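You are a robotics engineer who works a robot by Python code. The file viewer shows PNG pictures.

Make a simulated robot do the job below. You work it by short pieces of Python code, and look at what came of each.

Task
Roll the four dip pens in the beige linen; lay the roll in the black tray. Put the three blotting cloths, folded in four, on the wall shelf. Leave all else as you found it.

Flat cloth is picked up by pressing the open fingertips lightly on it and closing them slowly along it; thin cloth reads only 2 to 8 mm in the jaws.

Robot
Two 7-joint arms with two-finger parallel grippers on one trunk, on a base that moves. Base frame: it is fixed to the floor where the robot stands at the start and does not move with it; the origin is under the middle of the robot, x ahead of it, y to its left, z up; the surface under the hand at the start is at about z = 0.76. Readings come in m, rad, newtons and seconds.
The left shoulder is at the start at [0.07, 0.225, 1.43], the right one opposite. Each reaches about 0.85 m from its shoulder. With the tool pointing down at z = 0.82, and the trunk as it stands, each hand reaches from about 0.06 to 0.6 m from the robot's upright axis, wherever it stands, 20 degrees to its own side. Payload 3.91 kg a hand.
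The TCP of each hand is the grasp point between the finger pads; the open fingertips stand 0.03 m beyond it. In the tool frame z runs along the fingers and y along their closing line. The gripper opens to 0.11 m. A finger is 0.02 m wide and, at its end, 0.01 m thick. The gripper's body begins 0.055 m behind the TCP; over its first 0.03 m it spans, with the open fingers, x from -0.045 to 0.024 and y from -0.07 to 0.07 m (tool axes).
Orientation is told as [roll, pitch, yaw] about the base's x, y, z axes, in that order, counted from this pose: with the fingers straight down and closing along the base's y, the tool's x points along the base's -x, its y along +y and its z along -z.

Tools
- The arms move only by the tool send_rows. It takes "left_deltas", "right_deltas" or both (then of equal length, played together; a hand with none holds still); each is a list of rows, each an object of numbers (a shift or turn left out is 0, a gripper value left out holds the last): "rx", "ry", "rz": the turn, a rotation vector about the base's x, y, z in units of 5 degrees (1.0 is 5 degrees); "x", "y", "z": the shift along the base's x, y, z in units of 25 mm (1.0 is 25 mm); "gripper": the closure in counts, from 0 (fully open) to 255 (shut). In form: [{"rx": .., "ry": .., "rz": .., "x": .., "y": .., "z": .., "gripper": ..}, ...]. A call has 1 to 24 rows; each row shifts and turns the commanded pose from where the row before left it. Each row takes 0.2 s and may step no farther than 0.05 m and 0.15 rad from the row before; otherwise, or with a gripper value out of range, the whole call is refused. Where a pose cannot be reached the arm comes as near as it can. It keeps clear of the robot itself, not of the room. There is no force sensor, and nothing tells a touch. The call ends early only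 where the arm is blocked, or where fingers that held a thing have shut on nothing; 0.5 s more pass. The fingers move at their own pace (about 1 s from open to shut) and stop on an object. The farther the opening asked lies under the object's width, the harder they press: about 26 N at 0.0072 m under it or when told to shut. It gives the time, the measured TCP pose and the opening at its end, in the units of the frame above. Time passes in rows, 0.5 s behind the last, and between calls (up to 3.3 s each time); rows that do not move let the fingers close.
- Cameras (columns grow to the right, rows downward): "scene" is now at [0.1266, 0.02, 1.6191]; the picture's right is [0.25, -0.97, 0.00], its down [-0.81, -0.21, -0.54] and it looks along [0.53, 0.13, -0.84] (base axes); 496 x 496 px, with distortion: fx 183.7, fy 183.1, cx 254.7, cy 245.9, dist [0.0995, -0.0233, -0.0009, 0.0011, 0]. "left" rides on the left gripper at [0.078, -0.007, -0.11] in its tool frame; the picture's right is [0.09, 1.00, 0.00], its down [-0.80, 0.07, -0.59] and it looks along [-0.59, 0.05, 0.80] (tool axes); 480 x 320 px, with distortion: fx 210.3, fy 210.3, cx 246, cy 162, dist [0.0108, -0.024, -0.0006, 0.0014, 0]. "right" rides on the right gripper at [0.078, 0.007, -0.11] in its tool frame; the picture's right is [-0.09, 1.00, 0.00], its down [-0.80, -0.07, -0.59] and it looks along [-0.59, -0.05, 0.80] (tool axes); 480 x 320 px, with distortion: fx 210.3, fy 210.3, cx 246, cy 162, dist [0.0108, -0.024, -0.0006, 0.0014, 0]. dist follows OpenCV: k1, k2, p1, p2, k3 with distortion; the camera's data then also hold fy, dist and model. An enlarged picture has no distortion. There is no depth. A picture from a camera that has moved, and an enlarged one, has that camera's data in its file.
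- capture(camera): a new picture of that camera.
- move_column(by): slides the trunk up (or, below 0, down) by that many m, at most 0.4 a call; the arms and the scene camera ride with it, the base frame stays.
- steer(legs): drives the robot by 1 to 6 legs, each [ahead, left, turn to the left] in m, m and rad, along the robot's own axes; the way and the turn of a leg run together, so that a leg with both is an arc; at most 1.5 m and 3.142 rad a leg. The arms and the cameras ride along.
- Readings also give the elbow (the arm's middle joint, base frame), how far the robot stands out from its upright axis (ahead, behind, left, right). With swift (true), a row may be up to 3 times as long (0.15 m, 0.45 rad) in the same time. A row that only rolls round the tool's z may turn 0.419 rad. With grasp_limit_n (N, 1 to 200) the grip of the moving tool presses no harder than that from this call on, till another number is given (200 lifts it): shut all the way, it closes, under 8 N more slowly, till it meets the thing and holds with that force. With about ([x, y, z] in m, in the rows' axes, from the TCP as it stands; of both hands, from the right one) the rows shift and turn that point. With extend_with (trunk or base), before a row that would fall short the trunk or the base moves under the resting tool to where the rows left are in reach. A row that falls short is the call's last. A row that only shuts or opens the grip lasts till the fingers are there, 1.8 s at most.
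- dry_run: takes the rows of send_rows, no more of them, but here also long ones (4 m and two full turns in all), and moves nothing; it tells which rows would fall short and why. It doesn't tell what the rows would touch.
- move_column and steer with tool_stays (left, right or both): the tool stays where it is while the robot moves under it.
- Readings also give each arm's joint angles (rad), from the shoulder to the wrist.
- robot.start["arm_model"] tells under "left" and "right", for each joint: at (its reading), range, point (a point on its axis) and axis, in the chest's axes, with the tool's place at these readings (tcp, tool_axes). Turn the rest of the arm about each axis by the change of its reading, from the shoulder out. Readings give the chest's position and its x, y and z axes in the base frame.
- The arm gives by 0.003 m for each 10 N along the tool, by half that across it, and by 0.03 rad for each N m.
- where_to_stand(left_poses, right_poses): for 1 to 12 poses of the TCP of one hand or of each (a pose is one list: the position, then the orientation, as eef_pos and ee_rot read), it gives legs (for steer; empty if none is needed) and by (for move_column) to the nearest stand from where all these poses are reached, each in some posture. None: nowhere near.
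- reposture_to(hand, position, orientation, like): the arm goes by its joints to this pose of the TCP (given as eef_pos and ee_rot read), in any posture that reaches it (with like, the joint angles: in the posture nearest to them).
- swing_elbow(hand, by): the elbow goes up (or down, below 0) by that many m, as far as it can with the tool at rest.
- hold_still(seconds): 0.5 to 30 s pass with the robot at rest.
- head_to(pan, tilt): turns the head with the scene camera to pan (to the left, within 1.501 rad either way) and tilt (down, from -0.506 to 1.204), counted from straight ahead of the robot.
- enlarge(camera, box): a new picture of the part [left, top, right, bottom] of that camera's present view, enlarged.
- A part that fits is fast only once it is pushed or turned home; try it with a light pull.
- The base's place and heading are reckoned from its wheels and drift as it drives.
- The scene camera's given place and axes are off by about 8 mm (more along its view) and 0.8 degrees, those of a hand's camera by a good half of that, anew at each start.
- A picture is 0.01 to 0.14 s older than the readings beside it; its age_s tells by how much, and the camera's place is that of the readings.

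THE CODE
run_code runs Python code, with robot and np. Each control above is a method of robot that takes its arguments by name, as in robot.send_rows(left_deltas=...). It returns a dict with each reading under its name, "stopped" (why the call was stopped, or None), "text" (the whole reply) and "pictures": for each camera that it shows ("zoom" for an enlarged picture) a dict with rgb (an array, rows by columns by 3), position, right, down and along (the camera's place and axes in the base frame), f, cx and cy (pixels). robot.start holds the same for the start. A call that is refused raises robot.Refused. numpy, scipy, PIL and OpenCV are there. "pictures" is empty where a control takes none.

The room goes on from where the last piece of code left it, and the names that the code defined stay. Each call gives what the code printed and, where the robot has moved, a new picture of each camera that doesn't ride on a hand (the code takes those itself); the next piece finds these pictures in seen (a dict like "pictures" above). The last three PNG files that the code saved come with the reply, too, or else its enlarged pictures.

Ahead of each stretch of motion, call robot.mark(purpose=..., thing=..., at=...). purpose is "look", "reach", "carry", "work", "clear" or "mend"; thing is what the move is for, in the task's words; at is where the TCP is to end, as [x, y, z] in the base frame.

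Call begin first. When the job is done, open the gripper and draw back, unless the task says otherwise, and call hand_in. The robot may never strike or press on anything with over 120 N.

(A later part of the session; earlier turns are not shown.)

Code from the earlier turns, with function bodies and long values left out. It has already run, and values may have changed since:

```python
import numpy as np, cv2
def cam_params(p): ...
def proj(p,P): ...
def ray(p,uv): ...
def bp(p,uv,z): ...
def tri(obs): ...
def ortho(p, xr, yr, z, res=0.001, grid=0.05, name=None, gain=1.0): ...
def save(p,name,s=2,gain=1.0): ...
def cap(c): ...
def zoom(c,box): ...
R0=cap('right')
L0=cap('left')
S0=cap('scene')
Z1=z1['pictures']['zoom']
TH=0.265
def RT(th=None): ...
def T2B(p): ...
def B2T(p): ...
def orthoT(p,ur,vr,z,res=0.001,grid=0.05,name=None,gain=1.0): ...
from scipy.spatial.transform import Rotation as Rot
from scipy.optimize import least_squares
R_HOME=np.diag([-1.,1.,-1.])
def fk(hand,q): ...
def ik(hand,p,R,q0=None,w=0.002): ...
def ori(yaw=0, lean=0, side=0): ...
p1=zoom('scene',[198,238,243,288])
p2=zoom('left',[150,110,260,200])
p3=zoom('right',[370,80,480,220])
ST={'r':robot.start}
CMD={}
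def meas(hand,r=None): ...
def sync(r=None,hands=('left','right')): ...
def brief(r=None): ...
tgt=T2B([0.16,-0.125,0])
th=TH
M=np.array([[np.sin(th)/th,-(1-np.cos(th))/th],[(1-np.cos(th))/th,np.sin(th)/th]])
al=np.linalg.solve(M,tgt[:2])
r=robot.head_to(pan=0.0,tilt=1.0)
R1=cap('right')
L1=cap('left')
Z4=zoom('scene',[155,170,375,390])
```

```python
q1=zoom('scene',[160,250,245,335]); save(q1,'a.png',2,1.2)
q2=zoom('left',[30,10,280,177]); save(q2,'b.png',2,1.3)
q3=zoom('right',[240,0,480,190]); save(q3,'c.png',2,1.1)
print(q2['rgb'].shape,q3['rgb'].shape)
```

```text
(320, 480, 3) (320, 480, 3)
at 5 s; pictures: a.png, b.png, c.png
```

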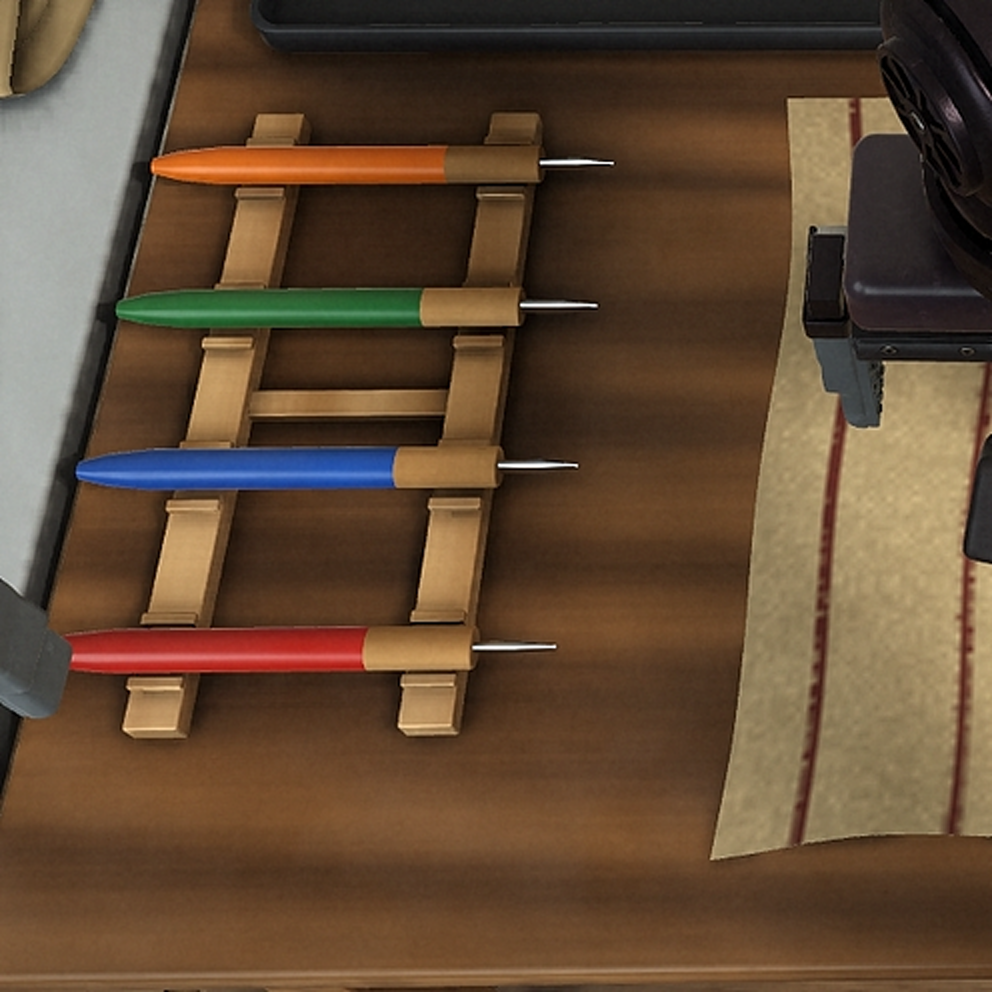

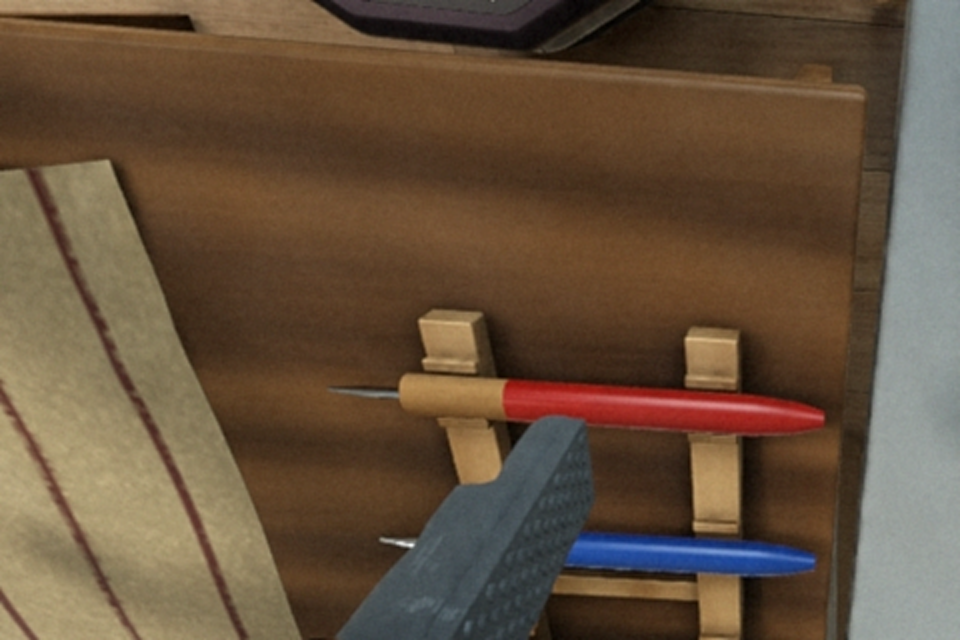

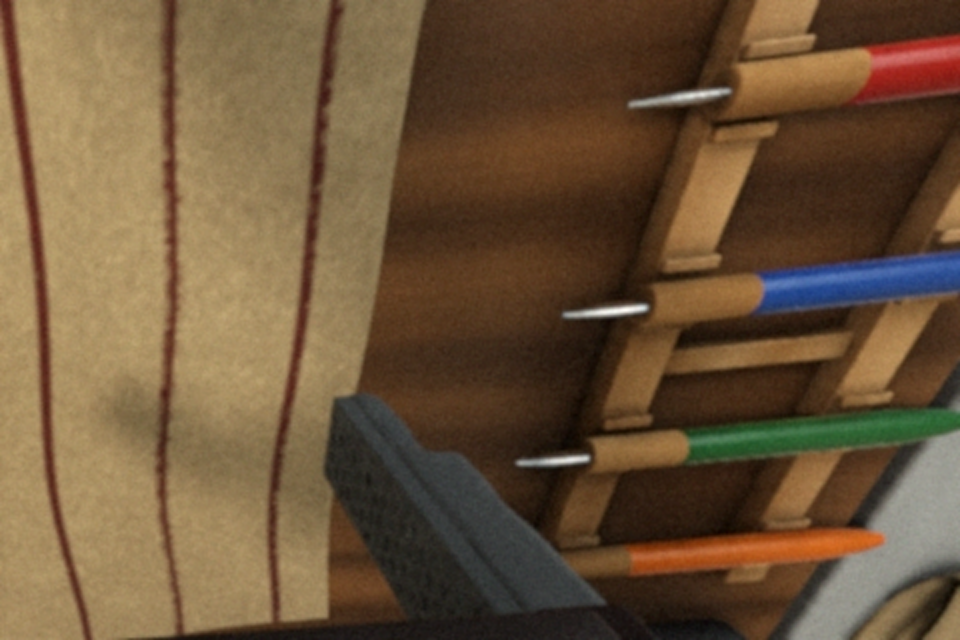

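```python
OBS=[]
def addobs(cam,stand,p,s,d,sig=1.0):
    for k,uv in d.items(): OBS.append((cam,stand,p,k,(np.array(uv,float)+0.5)/s-0.5 if s!=1 else np.array(uv,float),sig))
addobs('scene',0,p1,2,dict(red_t=(135,803),blue_t=(167,575),green_t=(195,368),or_t=(221,181),red_n=(849,790),blue_n=(854,560),green_n=(858,354),or_n=(862,169)),1.5)
addobs('left',0,p2,2,dict(red_t=(702,206),blue_t=(751,388),green_t=(790,539),blue_n=(192,479)),1.5)
addobs('right',0,p3,2,dict(red_n=(260,282),blue_t=(895,267),green_t=(828,417),or_t=(776,534)),1.5)
addobs('scene',0,Z1,1,dict(tFR=(466,384),lFL=(173,371),tFL=(38,394),tBL=(70,160),tBR=(390,158),lBL=(174,241),lBR=(294,241),shFR=(389,113)),1.0)
addobs('right',0,R0,2,dict(tFR=(40,388),lFL=(650,213)),1.0)
addobs('left',0,L0,2,dict(lFL=(224,252),tFL=(457,164)),1.0)
addobs('scene',1,q1,2,dict(blue_t=(77,470),green_t=(117,309),or_t=(151,166),red_n=(556,646),blue_n=(579,465),green_n=(598,305),or_n=(614,162),lFL=(710,860),lBL=(787,98)),1.0)
addobs('left',1,q2,2,dict(lFL=(109,160),red_n=(328,390),red_t=(825,418),blue_n=(379,541),blue_t=(816,563),tFL=(865,88)),1.0)
addobs('right',1,q3,2,dict(red_n=(628,105),blue_n=(562,315),green_n=(515,463),or_t=(885,539),lBL=(329,618)),1.0)
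addobs('scene',1,Z4,2,dict(tFR=(933,740),tFL=(8,750),tBR=(786,230),tBL=(133,231),lBR=(579,407),shFR=(765,161)),1.0)
addobs('right',1,R1,2,dict(lBR=(340,389)),1.5)
FING=[('right',R1,(330,254),(1,-1)),('right',R1,(344,295),(-1,-1)),('right',R1,(650,226),(1,1)),('right',R1,(643,272),(-1,1)),
      ('left',L1,(354,236),(1,-1)),('left',L1,(358,278),(-1,-1)),('left',L1,(652,258),(1,1)),('left',L1,(637,298),(-1,1))]
POSE1={h:meas(h) for h in ('left','right')}
def corr(p,e,st=None):
    q=dict(p); R=np.array([p['right'],p['down'],p['along']],float)
    u_,_,vt=np.linalg.svd(R); R=u_@vt
    pos=np.array(p['position'])+e[:3]@R
    R=Rot.from_rotvec(e[3:6]).as_matrix().T@R
    pos=B2T(pos); R=B2T(R)
    if st is not None:
        Q=Rot.from_rotvec([0,0,st[2]]).as_matrix(); pos=Q@pos+[st[0],st[1],0]; R=R@Q.T
    q['position']=pos;q['right'],q['down'],q['along']=R
    return q
def run_ba(extra=None):
    names=sorted({o[3] for o in OBS}); cams=['scene','left','right']
    X0=[]
    for n in names:
        ob=[o for o in OBS if o[3]==n]
        X0.append(B2T(bp(ob[0][2],ob[0][4],1.08 if n.startswith('sh') else 0.77)[0]))
    x0=np.r_[np.zeros(18+3),0.009,0.76,np.ravel(X0)]
    def f(x):
        E={c:x[6*i:6*i+6] for i,c in enumerate(cams)}; st=x[18:21]; w=x[21]; zt=x[22]; X=dict(zip(names,x[23:].reshape(-1,3)))
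        res=[]
        for c,s,p,k,uv,sig in OBS:
            res+=list((proj(corr(p,E[c],st if s==0 else None),X[k])[0]-uv)/sig)
        for c,p,uv,(sx,sy) in FING:
            P,R=POSE1[c]; res+=list((proj(corr(p,E[c]),P+R@[sx*w,sy*0.055,0.03])[0]-((np.array(uv)+.5)/2-.5))/1.0)
        res+=list(E['scene']/[.005,.005,.008,.008,.008,.008])
        for c in cams[1:]: res+=list(E[c]/[.003,.003,.004,.005,.005,.005])
        res+=list(st/[.005,.005,.01])
        for k in names:
            if k[0]=='t': res.append((X[k][2]-zt+0.001)/0.001)
            if k[0]=='l': res.append((X[k][2]-zt-0.0015)/0.0007)
        zp=[X[k][2] for k in names if k.endswith('_t') or k.endswith('_n')]
        res+=list((np.array(zp)-np.mean(zp))/0.001)
        if extra: res+=list(extra(E,X,zt))
        return np.array(res)
    s=least_squares(f,x0,x_scale=0.01,loss='soft_l1',f_scale=2.0)
    x=s.x; cov=np.linalg.inv(s.jac.T@s.jac); sd=np.sqrt(np.diag(cov))
    E={c:x[6*i:6*i+6] for i,c in enumerate(cams)}
    print('rms',np.sqrt(np.mean(s.fun**2)),'max',np.abs(s.fun).max()); print(E); print('st',x[18:21],'w',x[21],'zt',x[22],'+-',sd[22])
    X=dict(zip(names,x[23:].reshape(-1,3)))
    for i,n in enumerate(names): print(n,X[n],sd[23+3*i:26+3*i])
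    return E,X,x[22],x[18:21]
E,X,ZT,ST0=run_ba()
```

```text
rms 0.5024322476175177 max 2.2454524298023792
{'scene': array([ 0.0099,  0.0028,  0.0091, -0.0011,  0.0121, -0.0153]), 'left': array([-0.0035, -0.0003, -0.0004, -0.0062, -0.0027,  0.0044]), 'right': array([ 0.0015,  0.0017,  0.009 , -0.0002,  0.0026,  0.0015])}
st [ 0.0016 -0.0005  0.0007] w 0.008774284878896995 zt 0.7555771276143709 +- 0.0015299593245277061
blue_n [0.5498 0.0364 0.7747] [0.0009 0.0007 0.0013]
blue_t [0.546  0.2097 0.7747] [0.0011 0.0008 0.0014]
green_n [0.6101 0.0375 0.7744] [0.0012 0.0008 0.0015]
green_t [0.606  0.2107 0.7748] [0.0013 0.001  0.0015]
lBL [ 0.7063 -0.0219  0.7571] [0.0017 0.001  0.0017]
lBR [ 0.7078 -0.2756  0.7571] [0.0024 0.0018 0.0017]
lFL [ 0.4237 -0.0202  0.7573] [0.0008 0.0008 0.0015]
or_n [0.6682 0.0388 0.7746] [0.0015 0.0009 0.0016]
or_t [0.6638 0.2118 0.7749] [0.0015 0.0012 0.0015]
red_n [0.4874 0.0356 0.7746] [0.0008 0.0006 0.0012]
red_t [0.4839 0.2086 0.7747] [0.001  0.0008 0.0016]
shFR [ 0.7297 -0.3616  1.0842] [0.0189 0.0104 0.0178]
tBL [0.9344 0.222  0.7546] [0.0036 0.0024 0.0018]
tBR [ 0.9493 -0.5378  0.7546] [0.0042 0.0033 0.0018]
tFL [0.3862 0.2132 0.7542] [0.0008 0.0008 0.0018]
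tFR [ 0.4009 -0.5453  0.7544] [0.0019 0.0029 0.0017]
at 5 s; pictures: none, as the robot has not moved
```

```python
def C(p,cam='scene'): return corr(p,E[cam])
def zs(box): return C(zoom('scene',box))
def hc(h,box=None): return C(cap(h) if box is None else zoom(h,box),h)
def O(yaw=0,lean=0,side=0):
    # yaw about tool axis first, then side tilt (+: fingers to the left), then lean (+: fingers away from robot)
    return Rot.from_euler('zxy',[yaw,side,-lean],degrees=True).as_matrix()@R_HOME
def angs(R):
    e=Rot.from_matrix(R@R_HOME.T).as_euler('zxy',degrees=True); return np.round([e[0],-e[2],e[1]],1)
def brief(r=None):
    r=r or ST['r']
    for h in ('left','right'):
        p,R=meas(h,r)
        print(h,'p',p.round(4),'ori',angs(R),'open',r[h+'_opening'],'err',((p-CMD[h][0])*1000).round(1),'q',np.round(r[h+'_joint angles'],2))
    print('t',r['time'],'stopped',r['stopped'],'chest',B2T(r['chest position']).round(4))
def G(w): return int(round(np.clip(255*(1-w/0.11),0,255)))
def torows(h,poses,start=None):
    p,R,g=start or CMD[h]; rows=[]
    for (p2,R2,g2) in poses:
        d=T2B(np.array(p2)-p)/0.025; rv=T2B(Rot.from_matrix(R2@R.T).as_rotvec())/np.radians(5)
        row=dict(x=float(d[0]),y=float(d[1]),z=float(d[2]),rx=float(rv[0]),ry=float(rv[1]),rz=float(rv[2]))
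        if g2 is not None: row['gripper']=int(g2); g=g2
        rows.append(row); p,R=np.array(p2,float),R2
    return rows,[p,R,g]
def dry(left=None,right=None):
    kw={}
    if left: kw['left_deltas']=torows('left',left)[0]
    if right: kw['right_deltas']=torows('right',right)[0]
    return robot.dry_run(**kw)['text']
VC=-0.148
def rp(h,lean,u=0.535,z=0.79,dv=0.045,side=15,g=None):
    s=1 if h=='left' else -1
    return (np.array([u,VC+s*dv,z]),O(-90*s,lean,-side*s),g)
L=[(np.array([0.5,0.1,0.87]),O(-90),None)]+[rp('left',a) for a in (0,-20,-40,0,50,0,-45)]
Rr=[(np.array([0.5,-0.35,0.87]),O(90),None)]+[rp('right',a) for a in (0,30,50,0,-40,0,45)]
print(dry(L,Rr))
ch=B2T(ST['r']['chest position'])
for h in ('left','right'):
  for u in (0.48,0.52,0.56):
    for a in (-55,-45,-35,50,60):
        p,R,_=rp(h,a,u=u); q,e,er=ik(h,p-ch,R,q0=[0,0.1,-0.3,1.5,0,-1.3,-1.3 if h=='left' else 1.3])
        print(h,u,a,q.round(2),round(e,4),round(er,3))
```

```text
left hand would fall short: row 2 (row 2: the arm would meet the robot's body; short by 0.043 m and 0.052 rad; another posture of the arm reaches the last pose; with extend_with the robot looks for a place from which the rows are in reach)
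right hand would fall short: row 1, 2 (row 1: the arm would meet the robot's body; short by 0.177 m and 1.239 rad; another posture of the arm reaches the last pose; with extend_with the robot looks for a place from which the rows are in reach)
left 0.48 -55 [ 0.27 -0.35  0.14  0.81  0.01 -1.98 -1.31] 0.0064 0.008
left 0.48 -45 [ 0.12 -0.35  0.02  1.08  0.08 -1.94 -1.39] 0.0 0.0
left 0.48 -35 [-0.01 -0.33 -0.05  1.27  0.05 -1.85 -1.39] 0.0 0.0
left 0.48 50 [-0.54  0.17 -0.65  1.67  0.36 -0.2  -1.4 ] 0.0 0.0
left 0.48 60 [-0.54  0.15 -0.65  1.58  0.4   0.05 -1.43] 0.0 0.0
left 0.52 -55 [ 0.46 -0.32  0.19  0.57  0.06 -1.93 -1.35] 0.0001 0.0
left 0.52 -45 [ 0.28 -0.34  0.08  0.89  0.07 -1.91 -1.38] 0.0 0.0
left 0.52 -35 [ 0.14 -0.34  0.    1.11  0.05 -1.83 -1.39] 0.0 0.0
left 0.52 50 [-0.45  0.14 -0.61  1.63  0.32 -0.26 -1.38] 0.0 0.0
left 0.52 60 [-0.46  0.13 -0.62  1.54  0.35 -0.   -1.42] 0.0 0.0
left 0.56 -55 [ 0.75 -0.25  0.29  0.13 -0.   -1.74 -1.29] 0.006 0.028
left 0.56 -45 [ 0.49 -0.32  0.16  0.61  0.04 -1.83 -1.36] 0.0001 0.0
left 0.56 -35 [ 0.31 -0.33  0.06  0.91  0.03 -1.79 -1.38] 0.0 0.0
left 0.56 50 [-0.35  0.11 -0.58  1.57  0.26 -0.3  -1.37] 0.0 0.0
left 0.56 60 [-0.36  0.1  -0.59  1.48  0.31 -0.05 -1.41] 0.0 0.0
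right 0.48 -55 [ 0.27 -0.29  0.18  0.83 -0.02 -1.98 -1.35] 0.0195 0.027
right 0.48 -45 [ 0.09 -0.3   0.11  1.15 -0.05 -1.98 -1.37] 0.003 0.012
right 0.48 -35 [ 0.02 -0.37  0.25  1.28 -0.57 -1.92 -1.02] 0.0001 0.001
right 0.48 50 [-0.06  0.63 -1.33  1.69  0.74 -0.41 -0.84] 0.0 0.0
right 0.48 60 [-0.1   0.56 -1.34  1.57  0.88 -0.2  -0.91] 0.0 0.0
right 0.52 -55 [ 0.54 -0.22  0.52  0.43 -0.77 -1.98 -0.68] 0.0 0.0
right 0.52 -45 [ 0.3  -0.32  0.36  0.9  -0.55 -1.98 -0.96] 0.0002 0.001
right 0.52 -35 [ 0.25 -0.36  0.45  1.01 -0.97 -1.94 -0.68] 0.0 0.0
right 0.52 50 [ 0.05  0.63 -1.34  1.65  0.66 -0.45 -0.75] 0.0 0.0
right 0.52 60 [-0.    0.56 -1.35  1.54  0.83 -0.25 -0.84] 0.0 0.0
right 0.56 -55 [ 0.74 -0.18  0.3   0.15 -0.1  -1.79 -1.27] 0.0013 0.006
right 0.56 -45 [ 0.58 -0.19  0.43  0.43 -0.83 -1.84 -0.67] 0.0 0.0
right 0.56 -35 [ 0.47 -0.24  0.44  0.66 -1.13 -1.83 -0.47] 0.0 0.0
right 0.56 50 [ 0.16  0.61 -1.36  1.6   0.58 -0.49 -0.66] 0.0 0.0
right 0.56 60 [ 0.1   0.55 -1.37  1.49  0.76 -0.3  -0.77] 0.0 0.0
at 5 s; pictures: scene
```

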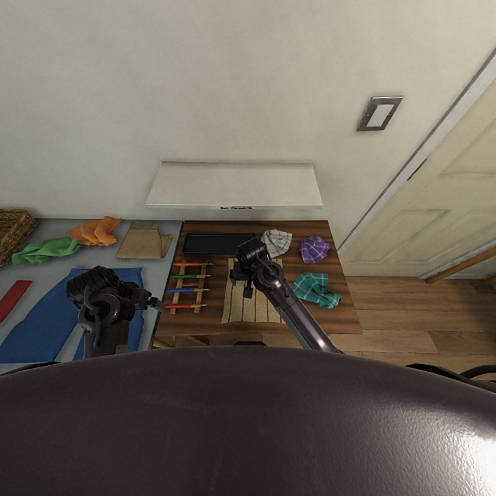

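```python
P=lambda *a: np.array(a,float)
print(1,dry(None,[(P(0.5,-0.35,0.87),O(0),None)]))
print(2,dry(None,[(P(0.5,-0.35,0.87),O(90),None)]))
print(3,dry(None,[(P(0.535,-0.13,0.908),O(90),None)]))
print(4,dry(None,[(P(0.5,-0.35,0.87),O(-90),None)]))
print(5,dry([(P(0.5,0.1,0.87),O(-90),None)],None))
print(6,dry(None,[(P(0.5,-0.35,0.87),O(0),None),(P(0.5,-0.35,0.87),O(90),None)]+[rp('right',a) for a in (0,30,50,0,-40,0,45)]))
print(B2T(ST['r']['right_elbow']),B2T(ST['r']['left_elbow']))
```

```text
1 every row is in reach
2 right hand would fall short: row 1 (row 1: the arm would meet the robot's body; short by 0.177 m and 1.239 rad; another posture of the arm reaches the last pose; with extend_with the robot looks for a place from which the rows are in reach)
3 right hand would fall short: row 1 (row 1: the arm would meet the robot's body; short by 0.001 m and 1.134 rad; another posture of the arm reaches the last pose; with extend_with the robot looks for a place from which the rows are in reach)
4 every row is in reach
5 every row is in reach
6 right hand would fall short: row 7 (row 7: the arm would meet the robot's body; short by 0.0 m and 0.611 rad; another posture of the arm reaches the last pose; with extend_with the robot looks for a place from which the rows are in reach)
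[ 0.2455 -0.3402  1.04  ] [0.1155 0.0857 1.062 ]
at 5 s; pictures: scene
```

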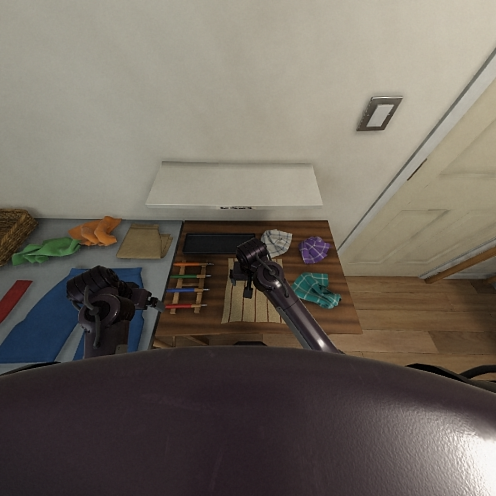

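```python
from scipy.interpolate import PchipInterpolator
def path(h,wps,start=None):
    """wps: list of (p,R,g,n): reach p,R after n rows; g is commanded at the start of that stretch. None keeps."""
    p,R,g=start or CMD[h]
    ts=[0];ps=[np.array(p,float)];Rs=[R];gs=[]
    for (p2,R2,g2,n) in wps:
        ts.append(ts[-1]+n); ps.append(ps[-1] if p2 is None else np.array(p2,float)); Rs.append(Rs[-1] if R2 is None else R2)
        if isinstance(g2,(list,tuple)): gs+=list(g2)
        else: gs+=[g2]+[None]*(n-1)
    ref=Rs[len(Rs)//2]
    rv=np.array([Rot.from_matrix(r@ref.T).as_rotvec() for r in Rs])
    tt=np.array([-1]+ts+[ts[-1]+1],float)
    fp=PchipInterpolator(tt,np.array([ps[0]]+ps+[ps[-1]])); fr=PchipInterpolator(tt,np.r_[rv[:1],rv,rv[-1:]])
    return [(fp(k),Rot.from_rotvec(fr(k)).as_matrix()@ref,gs[k-1]) for k in range(1,ts[-1]+1)]
def pad(poses,n): return poses+[(poses[-1][0],poses[-1][1],None)]*(n-len(poses))
def steps(h,poses):
    rows,_=torows(h,poses)
    return max(np.linalg.norm([r['x'],r['y'],r['z']])*0.025 for r in rows),max(np.linalg.norm([r['rx'],r['ry'],r['rz']])*np.radians(5) for r in rows)
def go(left=None,right=None,check=True,show=True,**kw):
    n=max(len(left or []),len(right or []))
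    if left: left=pad(left,n)
    if right: right=pad(right,n)
    for h,ps in (('left',left),('right',right)):
        if ps:
            a,b=steps(h,ps)
            assert a<=0.0499 and b<=0.1499 or kw.get('swift'),(h,a,b)
    for i in range(0,n,24):
        args={};new={}
        for h,ps in (('left',left),('right',right)):
            if ps: args[h+'_deltas'],new[h]=torows(h,ps[i:i+24])
        if check:
            t=robot.dry_run(**args)['text']
            if 'every row is in reach' not in t: raise RuntimeError('dry: '+t)
        r=robot.send_rows(**args,**kw); ST['r']=r; CMD.update(new)
        if r['stopped'] or 'short' in r['text']:
            print('!!',r['text']); brief(); raise RuntimeError('stopped')
    if show: brief()
    return r
def mark(purpose,thing,p): robot.mark(purpose=purpose,thing=thing,at=[float(x) for x in T2B(p)])
PEN={k:(X[k+'_t'],X[k+'_n']) for k in ('red','blue','green','or')}
def penpose(k,v=0.128):
    t,n=PEN[k]; d=(t-n)/np.linalg.norm(t-n); c=n+d*(v-n[1])/d[1]
    return c,np.degrees(np.arctan2(-d[0],d[1]))
for k in PEN: print(k,penpose(k))
c,yw=penpose('red')
Lp=path('left',[(P(c[0],c[1],0.85),O(-90+yw),G(0.04),16)])
Rp=path('right',[(P(0.55,-0.25,0.885),O(20,15),None,6),(P(0.59,-0.37,0.875),O(90,0,10),G(0.05),12)])
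mark('reach','red dip pen',P(c[0],c[1],0.85))
go(Lp,Rp,grasp_limit_n=10)
L2=hc('left');R2=hc('right');save(L2,'l.png');save(R2,'r.png')
Z5=zs([155,170,375,390]);save(Z5,'a.png',2,1.2)
```

```text
red (array([0.4855, 0.128 , 0.7747]), np.float64(1.151864398464126))
blue (array([0.5478, 0.128 , 0.7747]), np.float64(1.267947520075292))
green (array([0.608 , 0.128 , 0.7746]), np.float64(1.339535382181583))
or (array([0.6659, 0.128 , 0.7747]), np.float64(1.4307554633159048))
left p [0.4851 0.1273 0.851 ] ori [-88.7  -0.1   0.2] open 0.0398 err [-0.5 -0.7  1. ] q [-0.42 -0.07  0.15  2.01 -0.18 -1.58 -1.53]
right p [ 0.5901 -0.3713  0.8748] ori [90.1 -0.3 10.1] open 0.0499 err [ 0.1 -1.3 -0.2] q [ 0.76  0.95 -1.16  1.62 -1.22 -0.3   0.48]
t 12.4 stopped None chest [ 0.1635 -0.1262  1.3393]
at 12 s; pictures: scene, l.png, r.png, a.png
```

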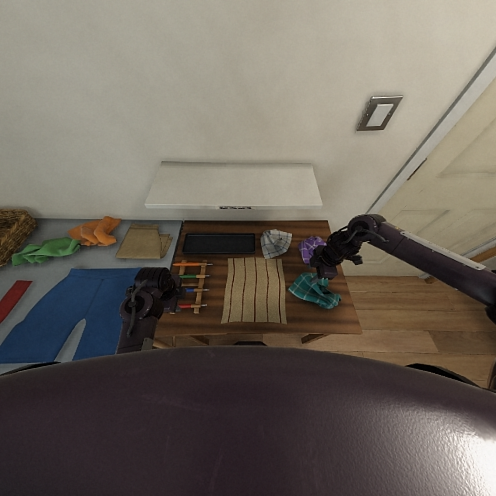

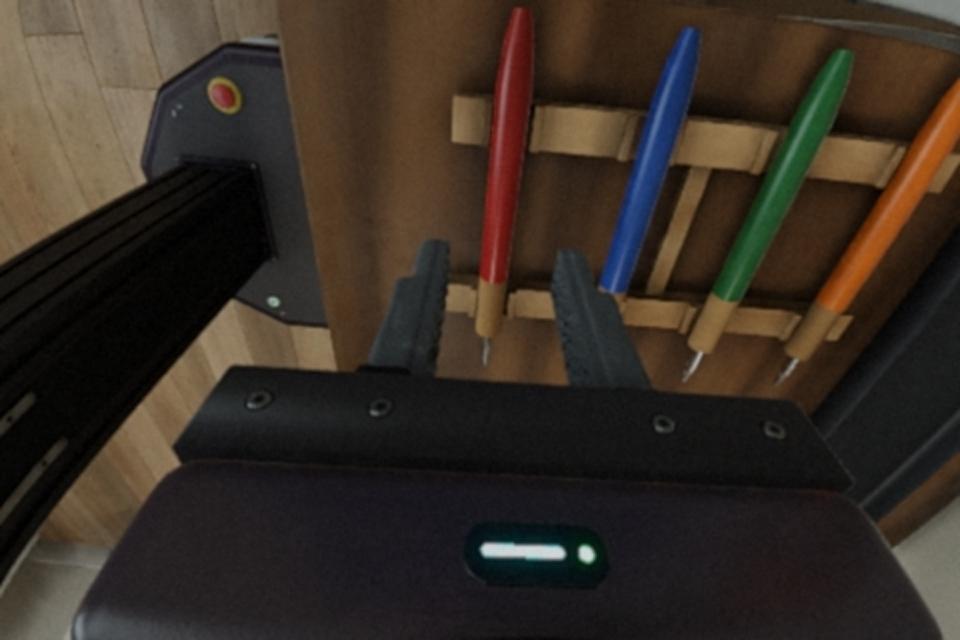

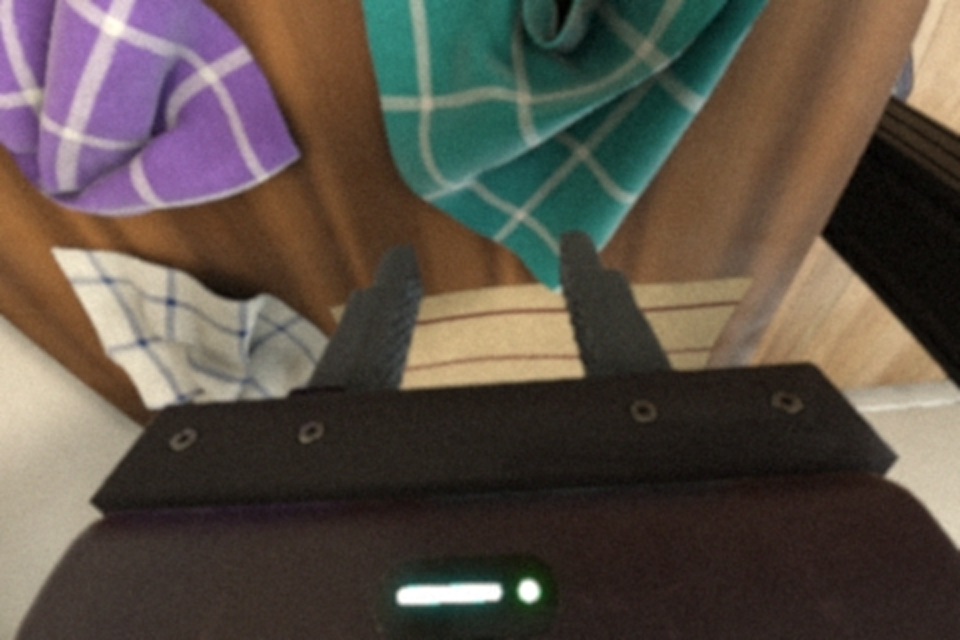

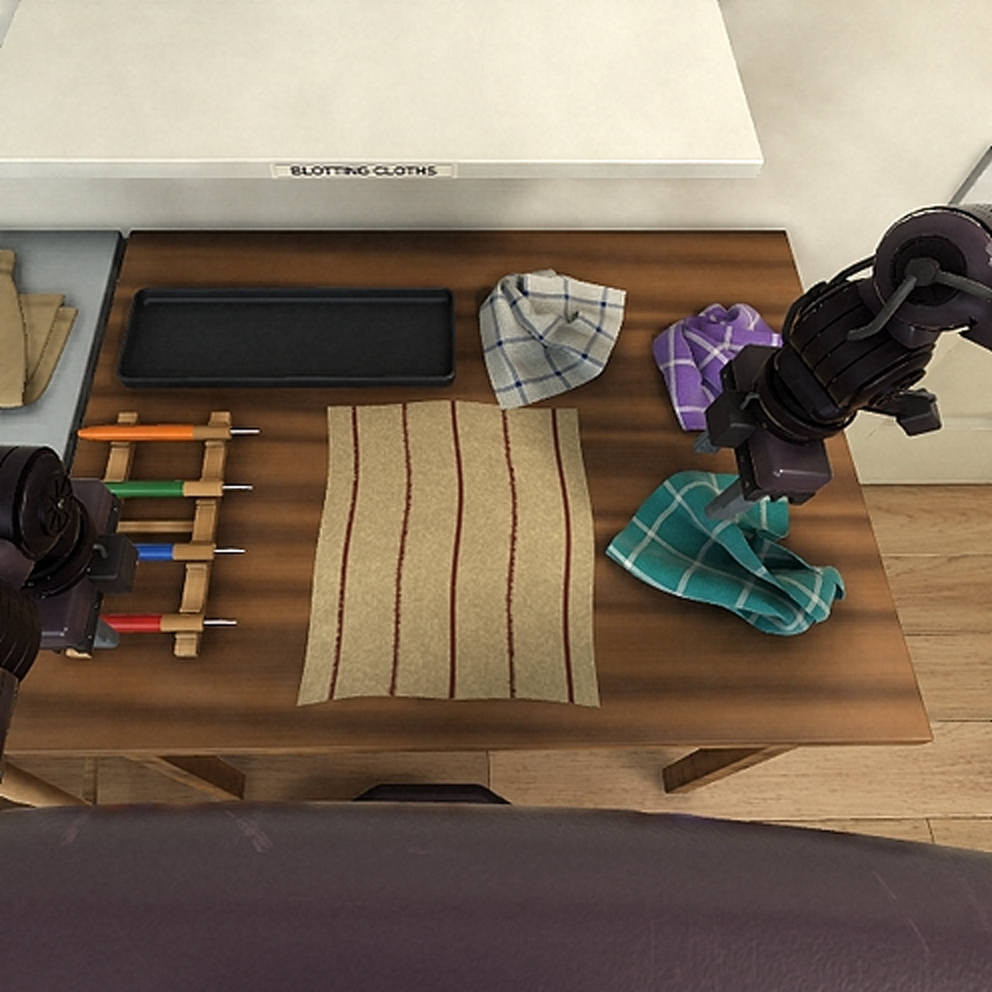

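```python
def C(p,cam='scene'):
    q=corr(p,E[cam]); q['raw']=p; return q
L2=hc('left');R2=hc('right');Z5=zs([155,170,375,390])
addobs('left',1,L2['raw'],2,dict(red_t=(522,8),blue_t=(690,29),green_t=(843,50),red_n=(485,366),green_n=(683,383),or_n=(775,387)),0.7)
addobs('right',1,R2['raw'],2,dict(lFR=(752,278),lBR=(331,308),cteal=(556,291),cpur=(300,156),cwh=(52,247)),0.7)
addobs('scene',1,Z5['raw'],2,dict(lFR=(601,707),lBR=(578,408),cteal=(607,551),cpur=(685,430),cwh=(626,290),lFL=(298,705),lBL=(328,406),tFR=(932,740)),0.7)
addobs('right',1,R1,2,dict(cteal=(248,230)),1.0)
E,X,ZT,ST0=run_ba()
a=hc('left',[190,0,370,200]);save(a,'a.png',2,1.6)
b=hc('right',[0,0,240,210]);save(b,'b.png',2,1.0)
```

```text
rms 0.5594783412342008 max 1.95232474637979
{'scene': array([ 0.0089,  0.0038,  0.0131, -0.0024,  0.0116, -0.0156]), 'left': array([-0.0034,  0.0001, -0.0011, -0.0028, -0.0044,  0.0028]), 'right': array([0.0014, 0.0024, 0.0077, 0.0044, 0.0039, 0.0003])}
st [ 0.0024 -0.0011  0.0003] w 0.008842787829036003 zt 0.757513865395684 +- 0.0009850122485544587
blue_n [0.5482 0.0364 0.7763] [0.0006 0.0005 0.001 ]
blue_t [0.5441 0.2085 0.7765] [0.0006 0.0005 0.0011]
cpur [ 0.6801 -0.3765  0.7614] [0.0013 0.001  0.0025]
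cteal [ 0.5539 -0.284   0.7715] [0.0008 0.001  0.0014]
cwh [ 0.854  -0.3368  0.7563] [0.0024 0.0013 0.0023]
green_n [0.6076 0.0371 0.7765] [0.0007 0.0006 0.0011]
green_t [0.6039 0.2094 0.7764] [0.0008 0.0006 0.0012]
lBL [ 0.7033 -0.0216  0.759 ] [0.001  0.0008 0.0012]
lBR [ 0.7038 -0.2727  0.7591] [0.001  0.001  0.0011]
lFL [ 0.4228 -0.0202  0.7593] [0.0005 0.0006 0.001 ]
lFR [ 0.4246 -0.2705  0.7588] [0.001  0.001  0.0011]
or_n [0.6655 0.0389 0.7762] [0.0009 0.0007 0.0012]
or_t [0.6611 0.2105 0.7766] [0.001  0.0009 0.0012]
red_n [0.4861 0.0357 0.776 ] [0.0005 0.0005 0.0009]
red_t [0.4827 0.2077 0.7762] [0.0005 0.0004 0.0012]
shFR [ 0.7255 -0.3577  1.0847] [0.0185 0.0101 0.0174]
tBL [0.9292 0.2205 0.7565] [0.0029 0.002  0.0014]
tBR [ 0.944  -0.5329  0.7565] [0.0031 0.0026 0.0014]
tFL [0.3853 0.2124 0.7561] [0.0006 0.0006 0.0014]
tFR [ 0.4004 -0.5413  0.7565] [0.0013 0.0018 0.0013]
at 12 s; pictures: a.png, b.png
```

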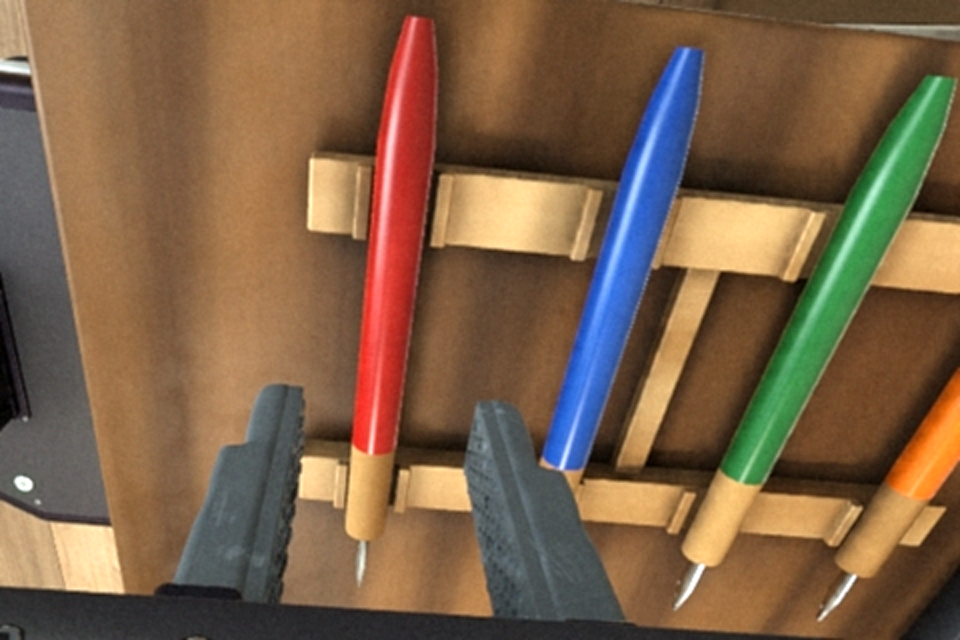

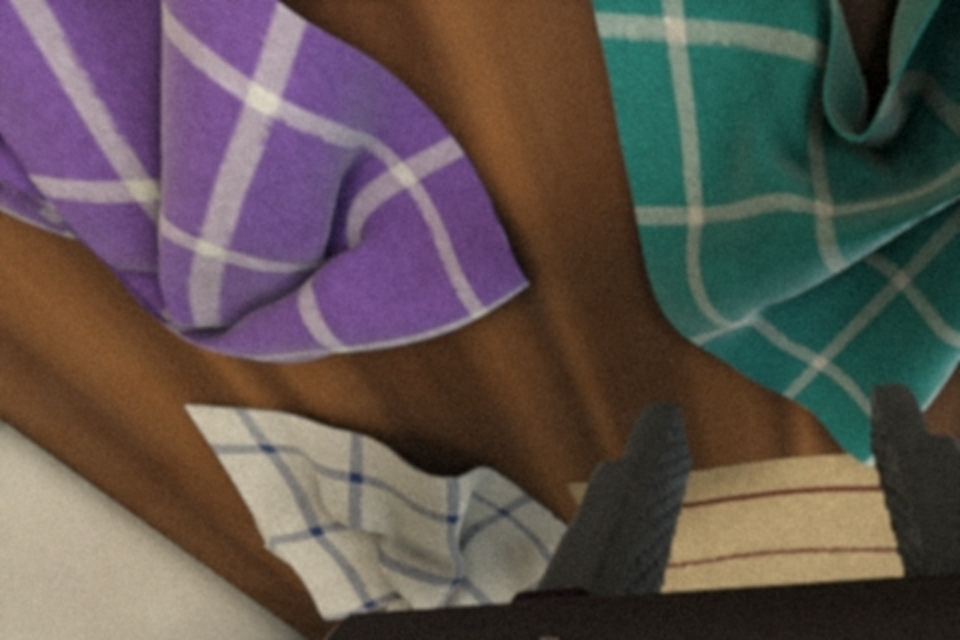

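```python
PEN={k:(X[k+'_t'],X[k+'_n']) for k in ('red','blue','green','or')}
ZG=0.8005
c,yw=penpose('red')
mark('reach','red dip pen',P(c[0],c[1],ZG))
go(path('left',[(P(c[0]+0.0003,c[1],ZG),O(-90+yw),None,5),(None,None,None,1),(None,None,255,1)]))
print(ST['r']['text'])
```

```text
left p [0.4834 0.1276 0.8014] ori [-88.8   0.2  -0.1] open 0.0133 err [-1.2 -0.4  0.9] q [-0.41 -0.04  0.14  1.86 -0.19 -1.44 -1.5 ]
right p [ 0.5901 -0.3713  0.8748] ori [90.1 -0.3 10.1] open 0.0499 err [ 0.1 -1.3 -0.2] q [ 0.76  0.95 -1.16  1.62 -1.22 -0.3   0.48]
t 16.3 stopped None chest [ 0.1635 -0.1263  1.3393]
time: 16.3
left_eef_pos: [0.4331, 0.2498, 0.8014]
left_ee_rot: [0.003, -0.002, -1.285]
left_opening: 0.0133
left_joint angles: [-0.412, -0.037, 0.14, 1.861, -0.187, -1.438, -1.504]
left_elbow: [0.1, 0.122, 1.057]
right_eef_pos: [0.6668, -0.2038, 0.8748]
right_ee_rot: [0.005, -0.176, 1.836]
right_opening: 0.0499
right_joint angles: [0.763, 0.946, -1.157, 1.621, -1.215, -0.295, 0.48]
right_elbow: [0.506, -0.467, 1.207]
left joints allow a turn about the tool's z of: [3.316, -2.269]
trunk travel left (down, up): [-0.835, 0.105]
robot x, y, heading: [0.1871, -0.0777, 0.267]
stands out: [0.5, 0.26, 0.36, 0.54]
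chest position: [0.1909, -0.0791, 1.3393]
chest axes: [[0.9655, 0.2604, -0.0026], [-0.2604, 0.9655, 0.0009], [0.0027, -0.0002, 1.0]]
head pan, tilt: [-0.002, 1.0]
at 16 s; pictures: scene
```

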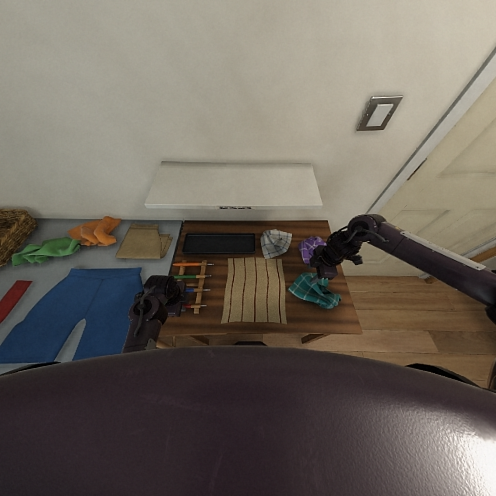

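```python
a=hc('left',[190,0,370,200]);save(a,'a.png',2,1.6)
UA=0.612; VP=-0.140; ZP=0.7925
p0=CMD['left'][0]
mark('carry','red dip pen',P(UA,VP,ZP))
go(path('left',[(p0+[0.002,-0.004,0.028],None,None,3),(P(0.55,-0.01,0.84),O(-89.5),None,5),(P(UA-0.001,VP+0.004,0.815),O(-90),None,5),(P(UA,VP,ZP),None,None,4)]))
b=hc('left',[120,0,400,200]);save(b,'b.png',2,1.2)
c_=zs([205,235,305,335]);save(c_,'c.png',2,1.2)
```

```text
left p [ 0.6113 -0.1405  0.7931] ori [-90.1  -0.   -0.1] open 0.0133 err [-0.7 -0.5  0.6] q [ 0.21 -0.13 -0.55  1.19 -0.02 -1.43 -0.99]
right p [ 0.5901 -0.3715  0.8747] ori [90.1 -0.3 10.1] open 0.0499 err [ 0.1 -1.5 -0.3] q [ 0.76  0.95 -1.16  1.63 -1.22 -0.3   0.48]
t 20.1 stopped None chest [ 0.1647 -0.1273  1.3393]
at 20 s; pictures: scene, a.png, b.png, c.png
```

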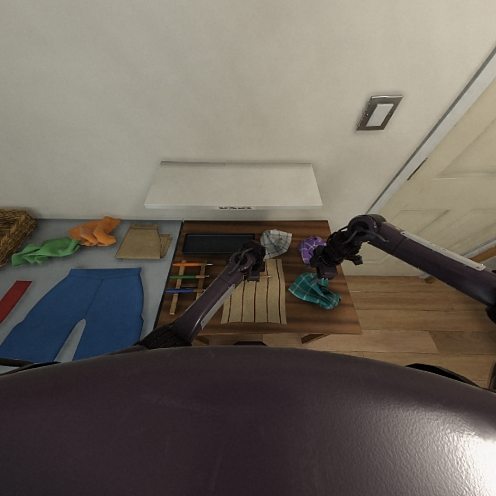

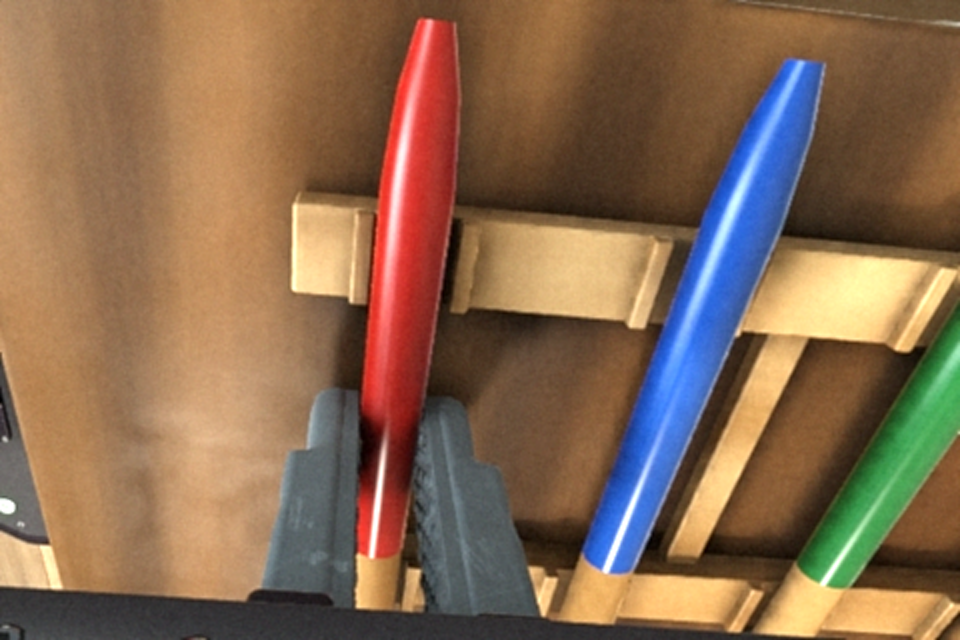

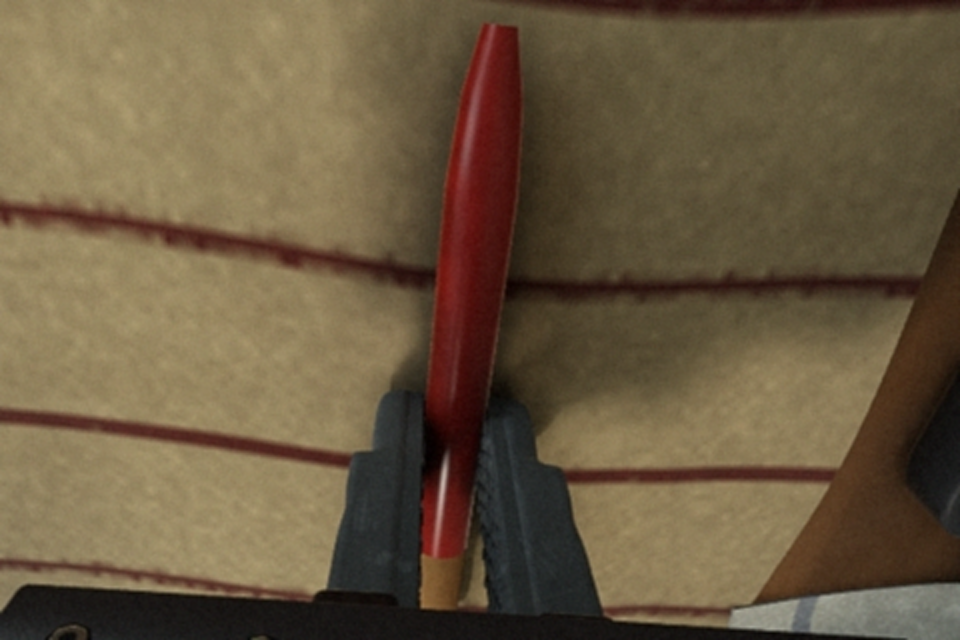

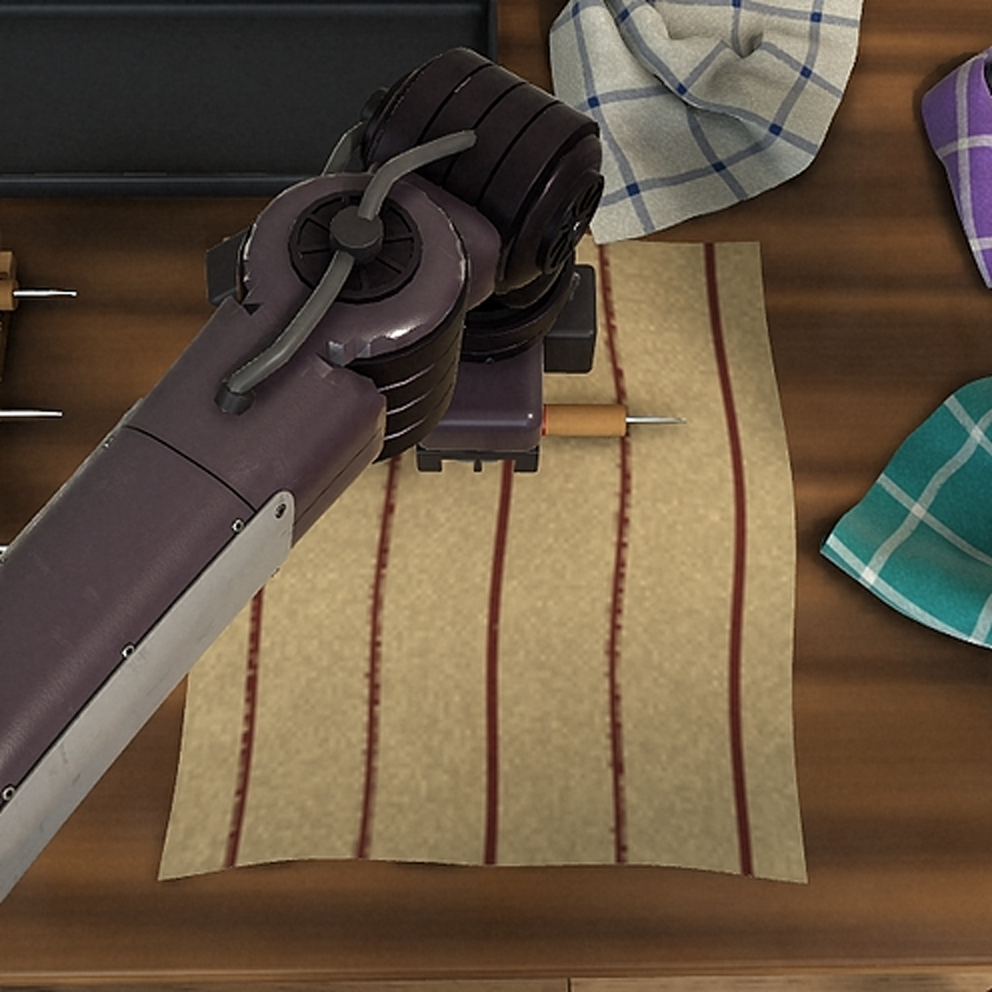

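```python
c,yw=penpose('blue')
mark('clear','red dip pen',P(UA,VP,0.82))
go(path('left',[(None,None,G(0.020),1)]),show=False)
mark('reach','blue dip pen',P(c[0],c[1],ZG))
go(path('left',[(P(UA,VP+0.002,0.82),None,None,3),(P(0.58,0.0,0.845),None,G(0.034),5),(P(c[0]+0.001,c[1]-0.003,0.83),O(-90+yw),None,5),(P(c[0]+0.001,c[1],ZG),None,None,4)]))
a=hc('left',[190,0,370,200]);save(a,'a.png',2,1.6)
c_=zs([205,235,305,335]);save(c_,'c.png',2,1.2)
```

```text
left p [0.5455 0.128  0.8009] ori [-88.7  -0.2  -0.3] open 0.0343 err [-1.6  0.   0.4] q [-0.2  -0.01  0.14  1.69 -0.29 -1.48 -1.41]
right p [ 0.5902 -0.3712  0.8748] ori [90.1 -0.3 10.1] open 0.0499 err [ 0.2 -1.2 -0.2] q [ 0.76  0.95 -1.16  1.62 -1.22 -0.3   0.48]
t 24.6 stopped None chest [ 0.164  -0.1261  1.3393]
at 25 s; pictures: scene, a.png, c.png
```

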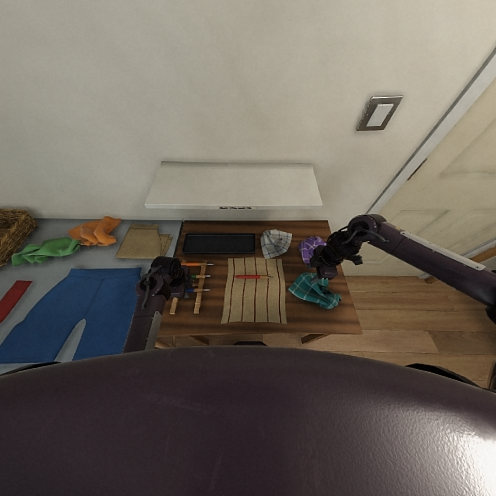

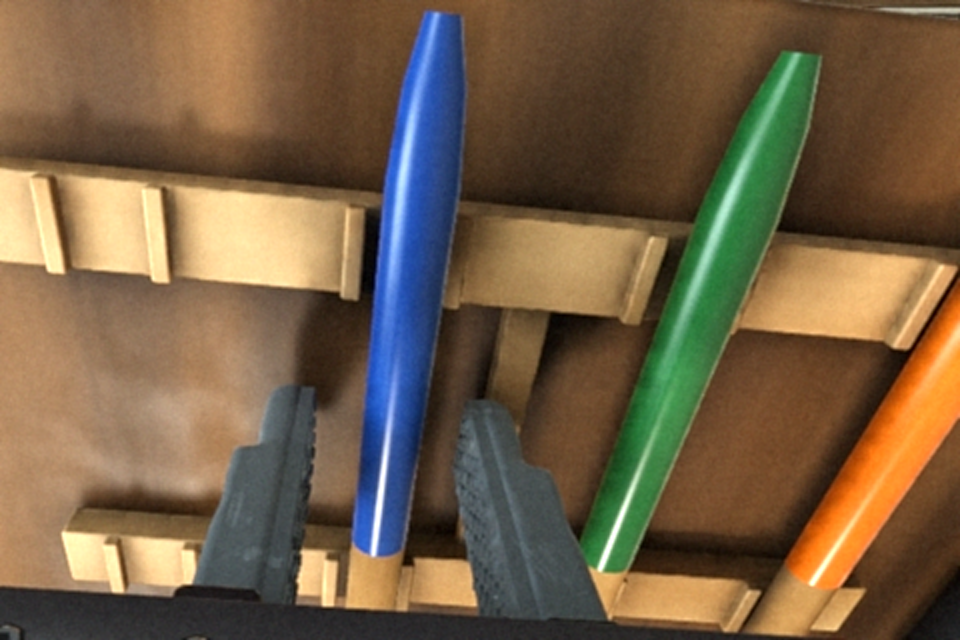

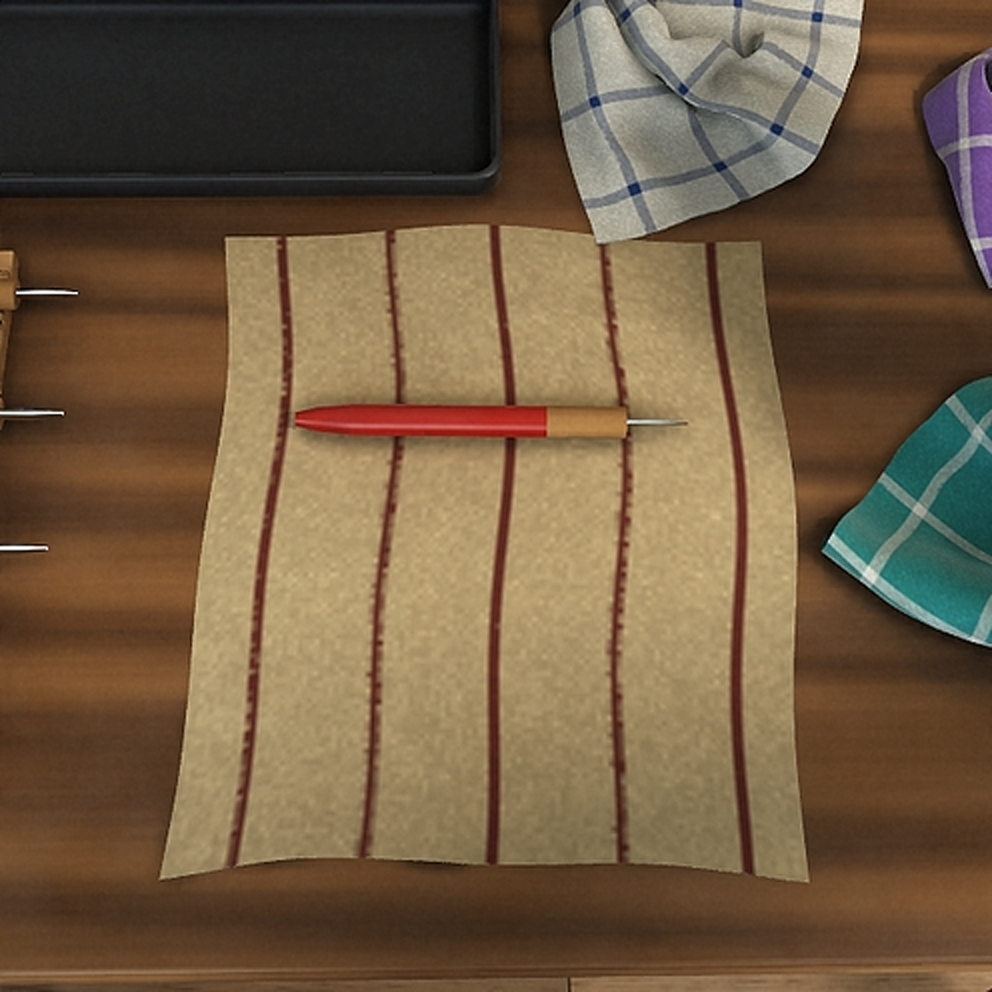

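```python
def carry_pen(name,u,z=ZP):
    go(path('left',[(None,None,255,1)]),show=False)
    w=ST['r']['left_opening']; print('grip',w); assert 0.011<w<0.016
    p0=CMD['left'][0]
    mark('carry',name+' dip pen',P(u,VP,z))
    go(path('left',[(p0+[0.15*(u-p0[0])*0.3,-0.004,0.026],None,None,3),(P((p0[0]+u)/2,-0.01,0.838),O(-89.5),None,5),(P(u,VP+0.004,0.82),O(-90),None,5),(P(u,VP,z),None,None,4)]))
def to_pen(prev,k,name):
    c,yw=penpose(k); p0=CMD['left'][0]
    mark('clear',prev+' dip pen',p0+[0,0,0.03])
    go(path('left',[(None,None,G(0.0185),1)]),show=False)
    mark('reach',name+' dip pen',P(c[0],c[1],ZG))
    go(path('left',[(P(p0[0],VP+0.001,max(0.822,p0[2]+0.02)),None,None,3),(P((p0[0]+c[0])/2,0.0,0.84),None,G(0.032),5),(P(c[0]+0.001,c[1]-0.003,0.826),O(-90+yw),None,5),(P(c[0]+0.001,c[1],ZG),None,None,4)]))
carry_pen('blue',0.585)
b=hc('left',[120,0,400,200]);save(b,'b.png',2,1.2)
to_pen('blue','green','green')
a=hc('left',[190,0,370,200]);save(a,'a.png',2,1.6)
c_=zs([205,235,305,335]);save(c_,'c.png',2,1.2)
```

```text
grip 0.0133
left p [ 0.5842 -0.1408  0.7932] ori [-90.2  -0.   -0.1] open 0.0133 err [-0.8 -0.8  0.7] q [ 0.14 -0.08 -0.58  1.29 -0.09 -1.45 -0.89]
right p [ 0.5901 -0.3715  0.8747] ori [90.1 -0.3 10.1] open 0.0499 err [ 0.1 -1.5 -0.3] q [ 0.76  0.95 -1.16  1.63 -1.22 -0.3   0.48]
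t 30.3 stopped None chest [ 0.1646 -0.1273  1.3393]
left p [0.606  0.1277 0.8008] ori [-88.9  -0.2  -0.2] open 0.0322 err [-0.6 -0.3  0.3] q [-0.01  0.01  0.11  1.5  -0.22 -1.49 -1.44]
right p [ 0.5901 -0.3714  0.8748] ori [90.  -0.2 10.1] open 0.0499 err [ 0.1 -1.4 -0.2] q [ 0.76  0.95 -1.16  1.62 -1.21 -0.3   0.48]
t 34.9 stopped None chest [ 0.1643 -0.1264  1.3403]
at 35 s; pictures: scene, b.png, a.png, c.png
```

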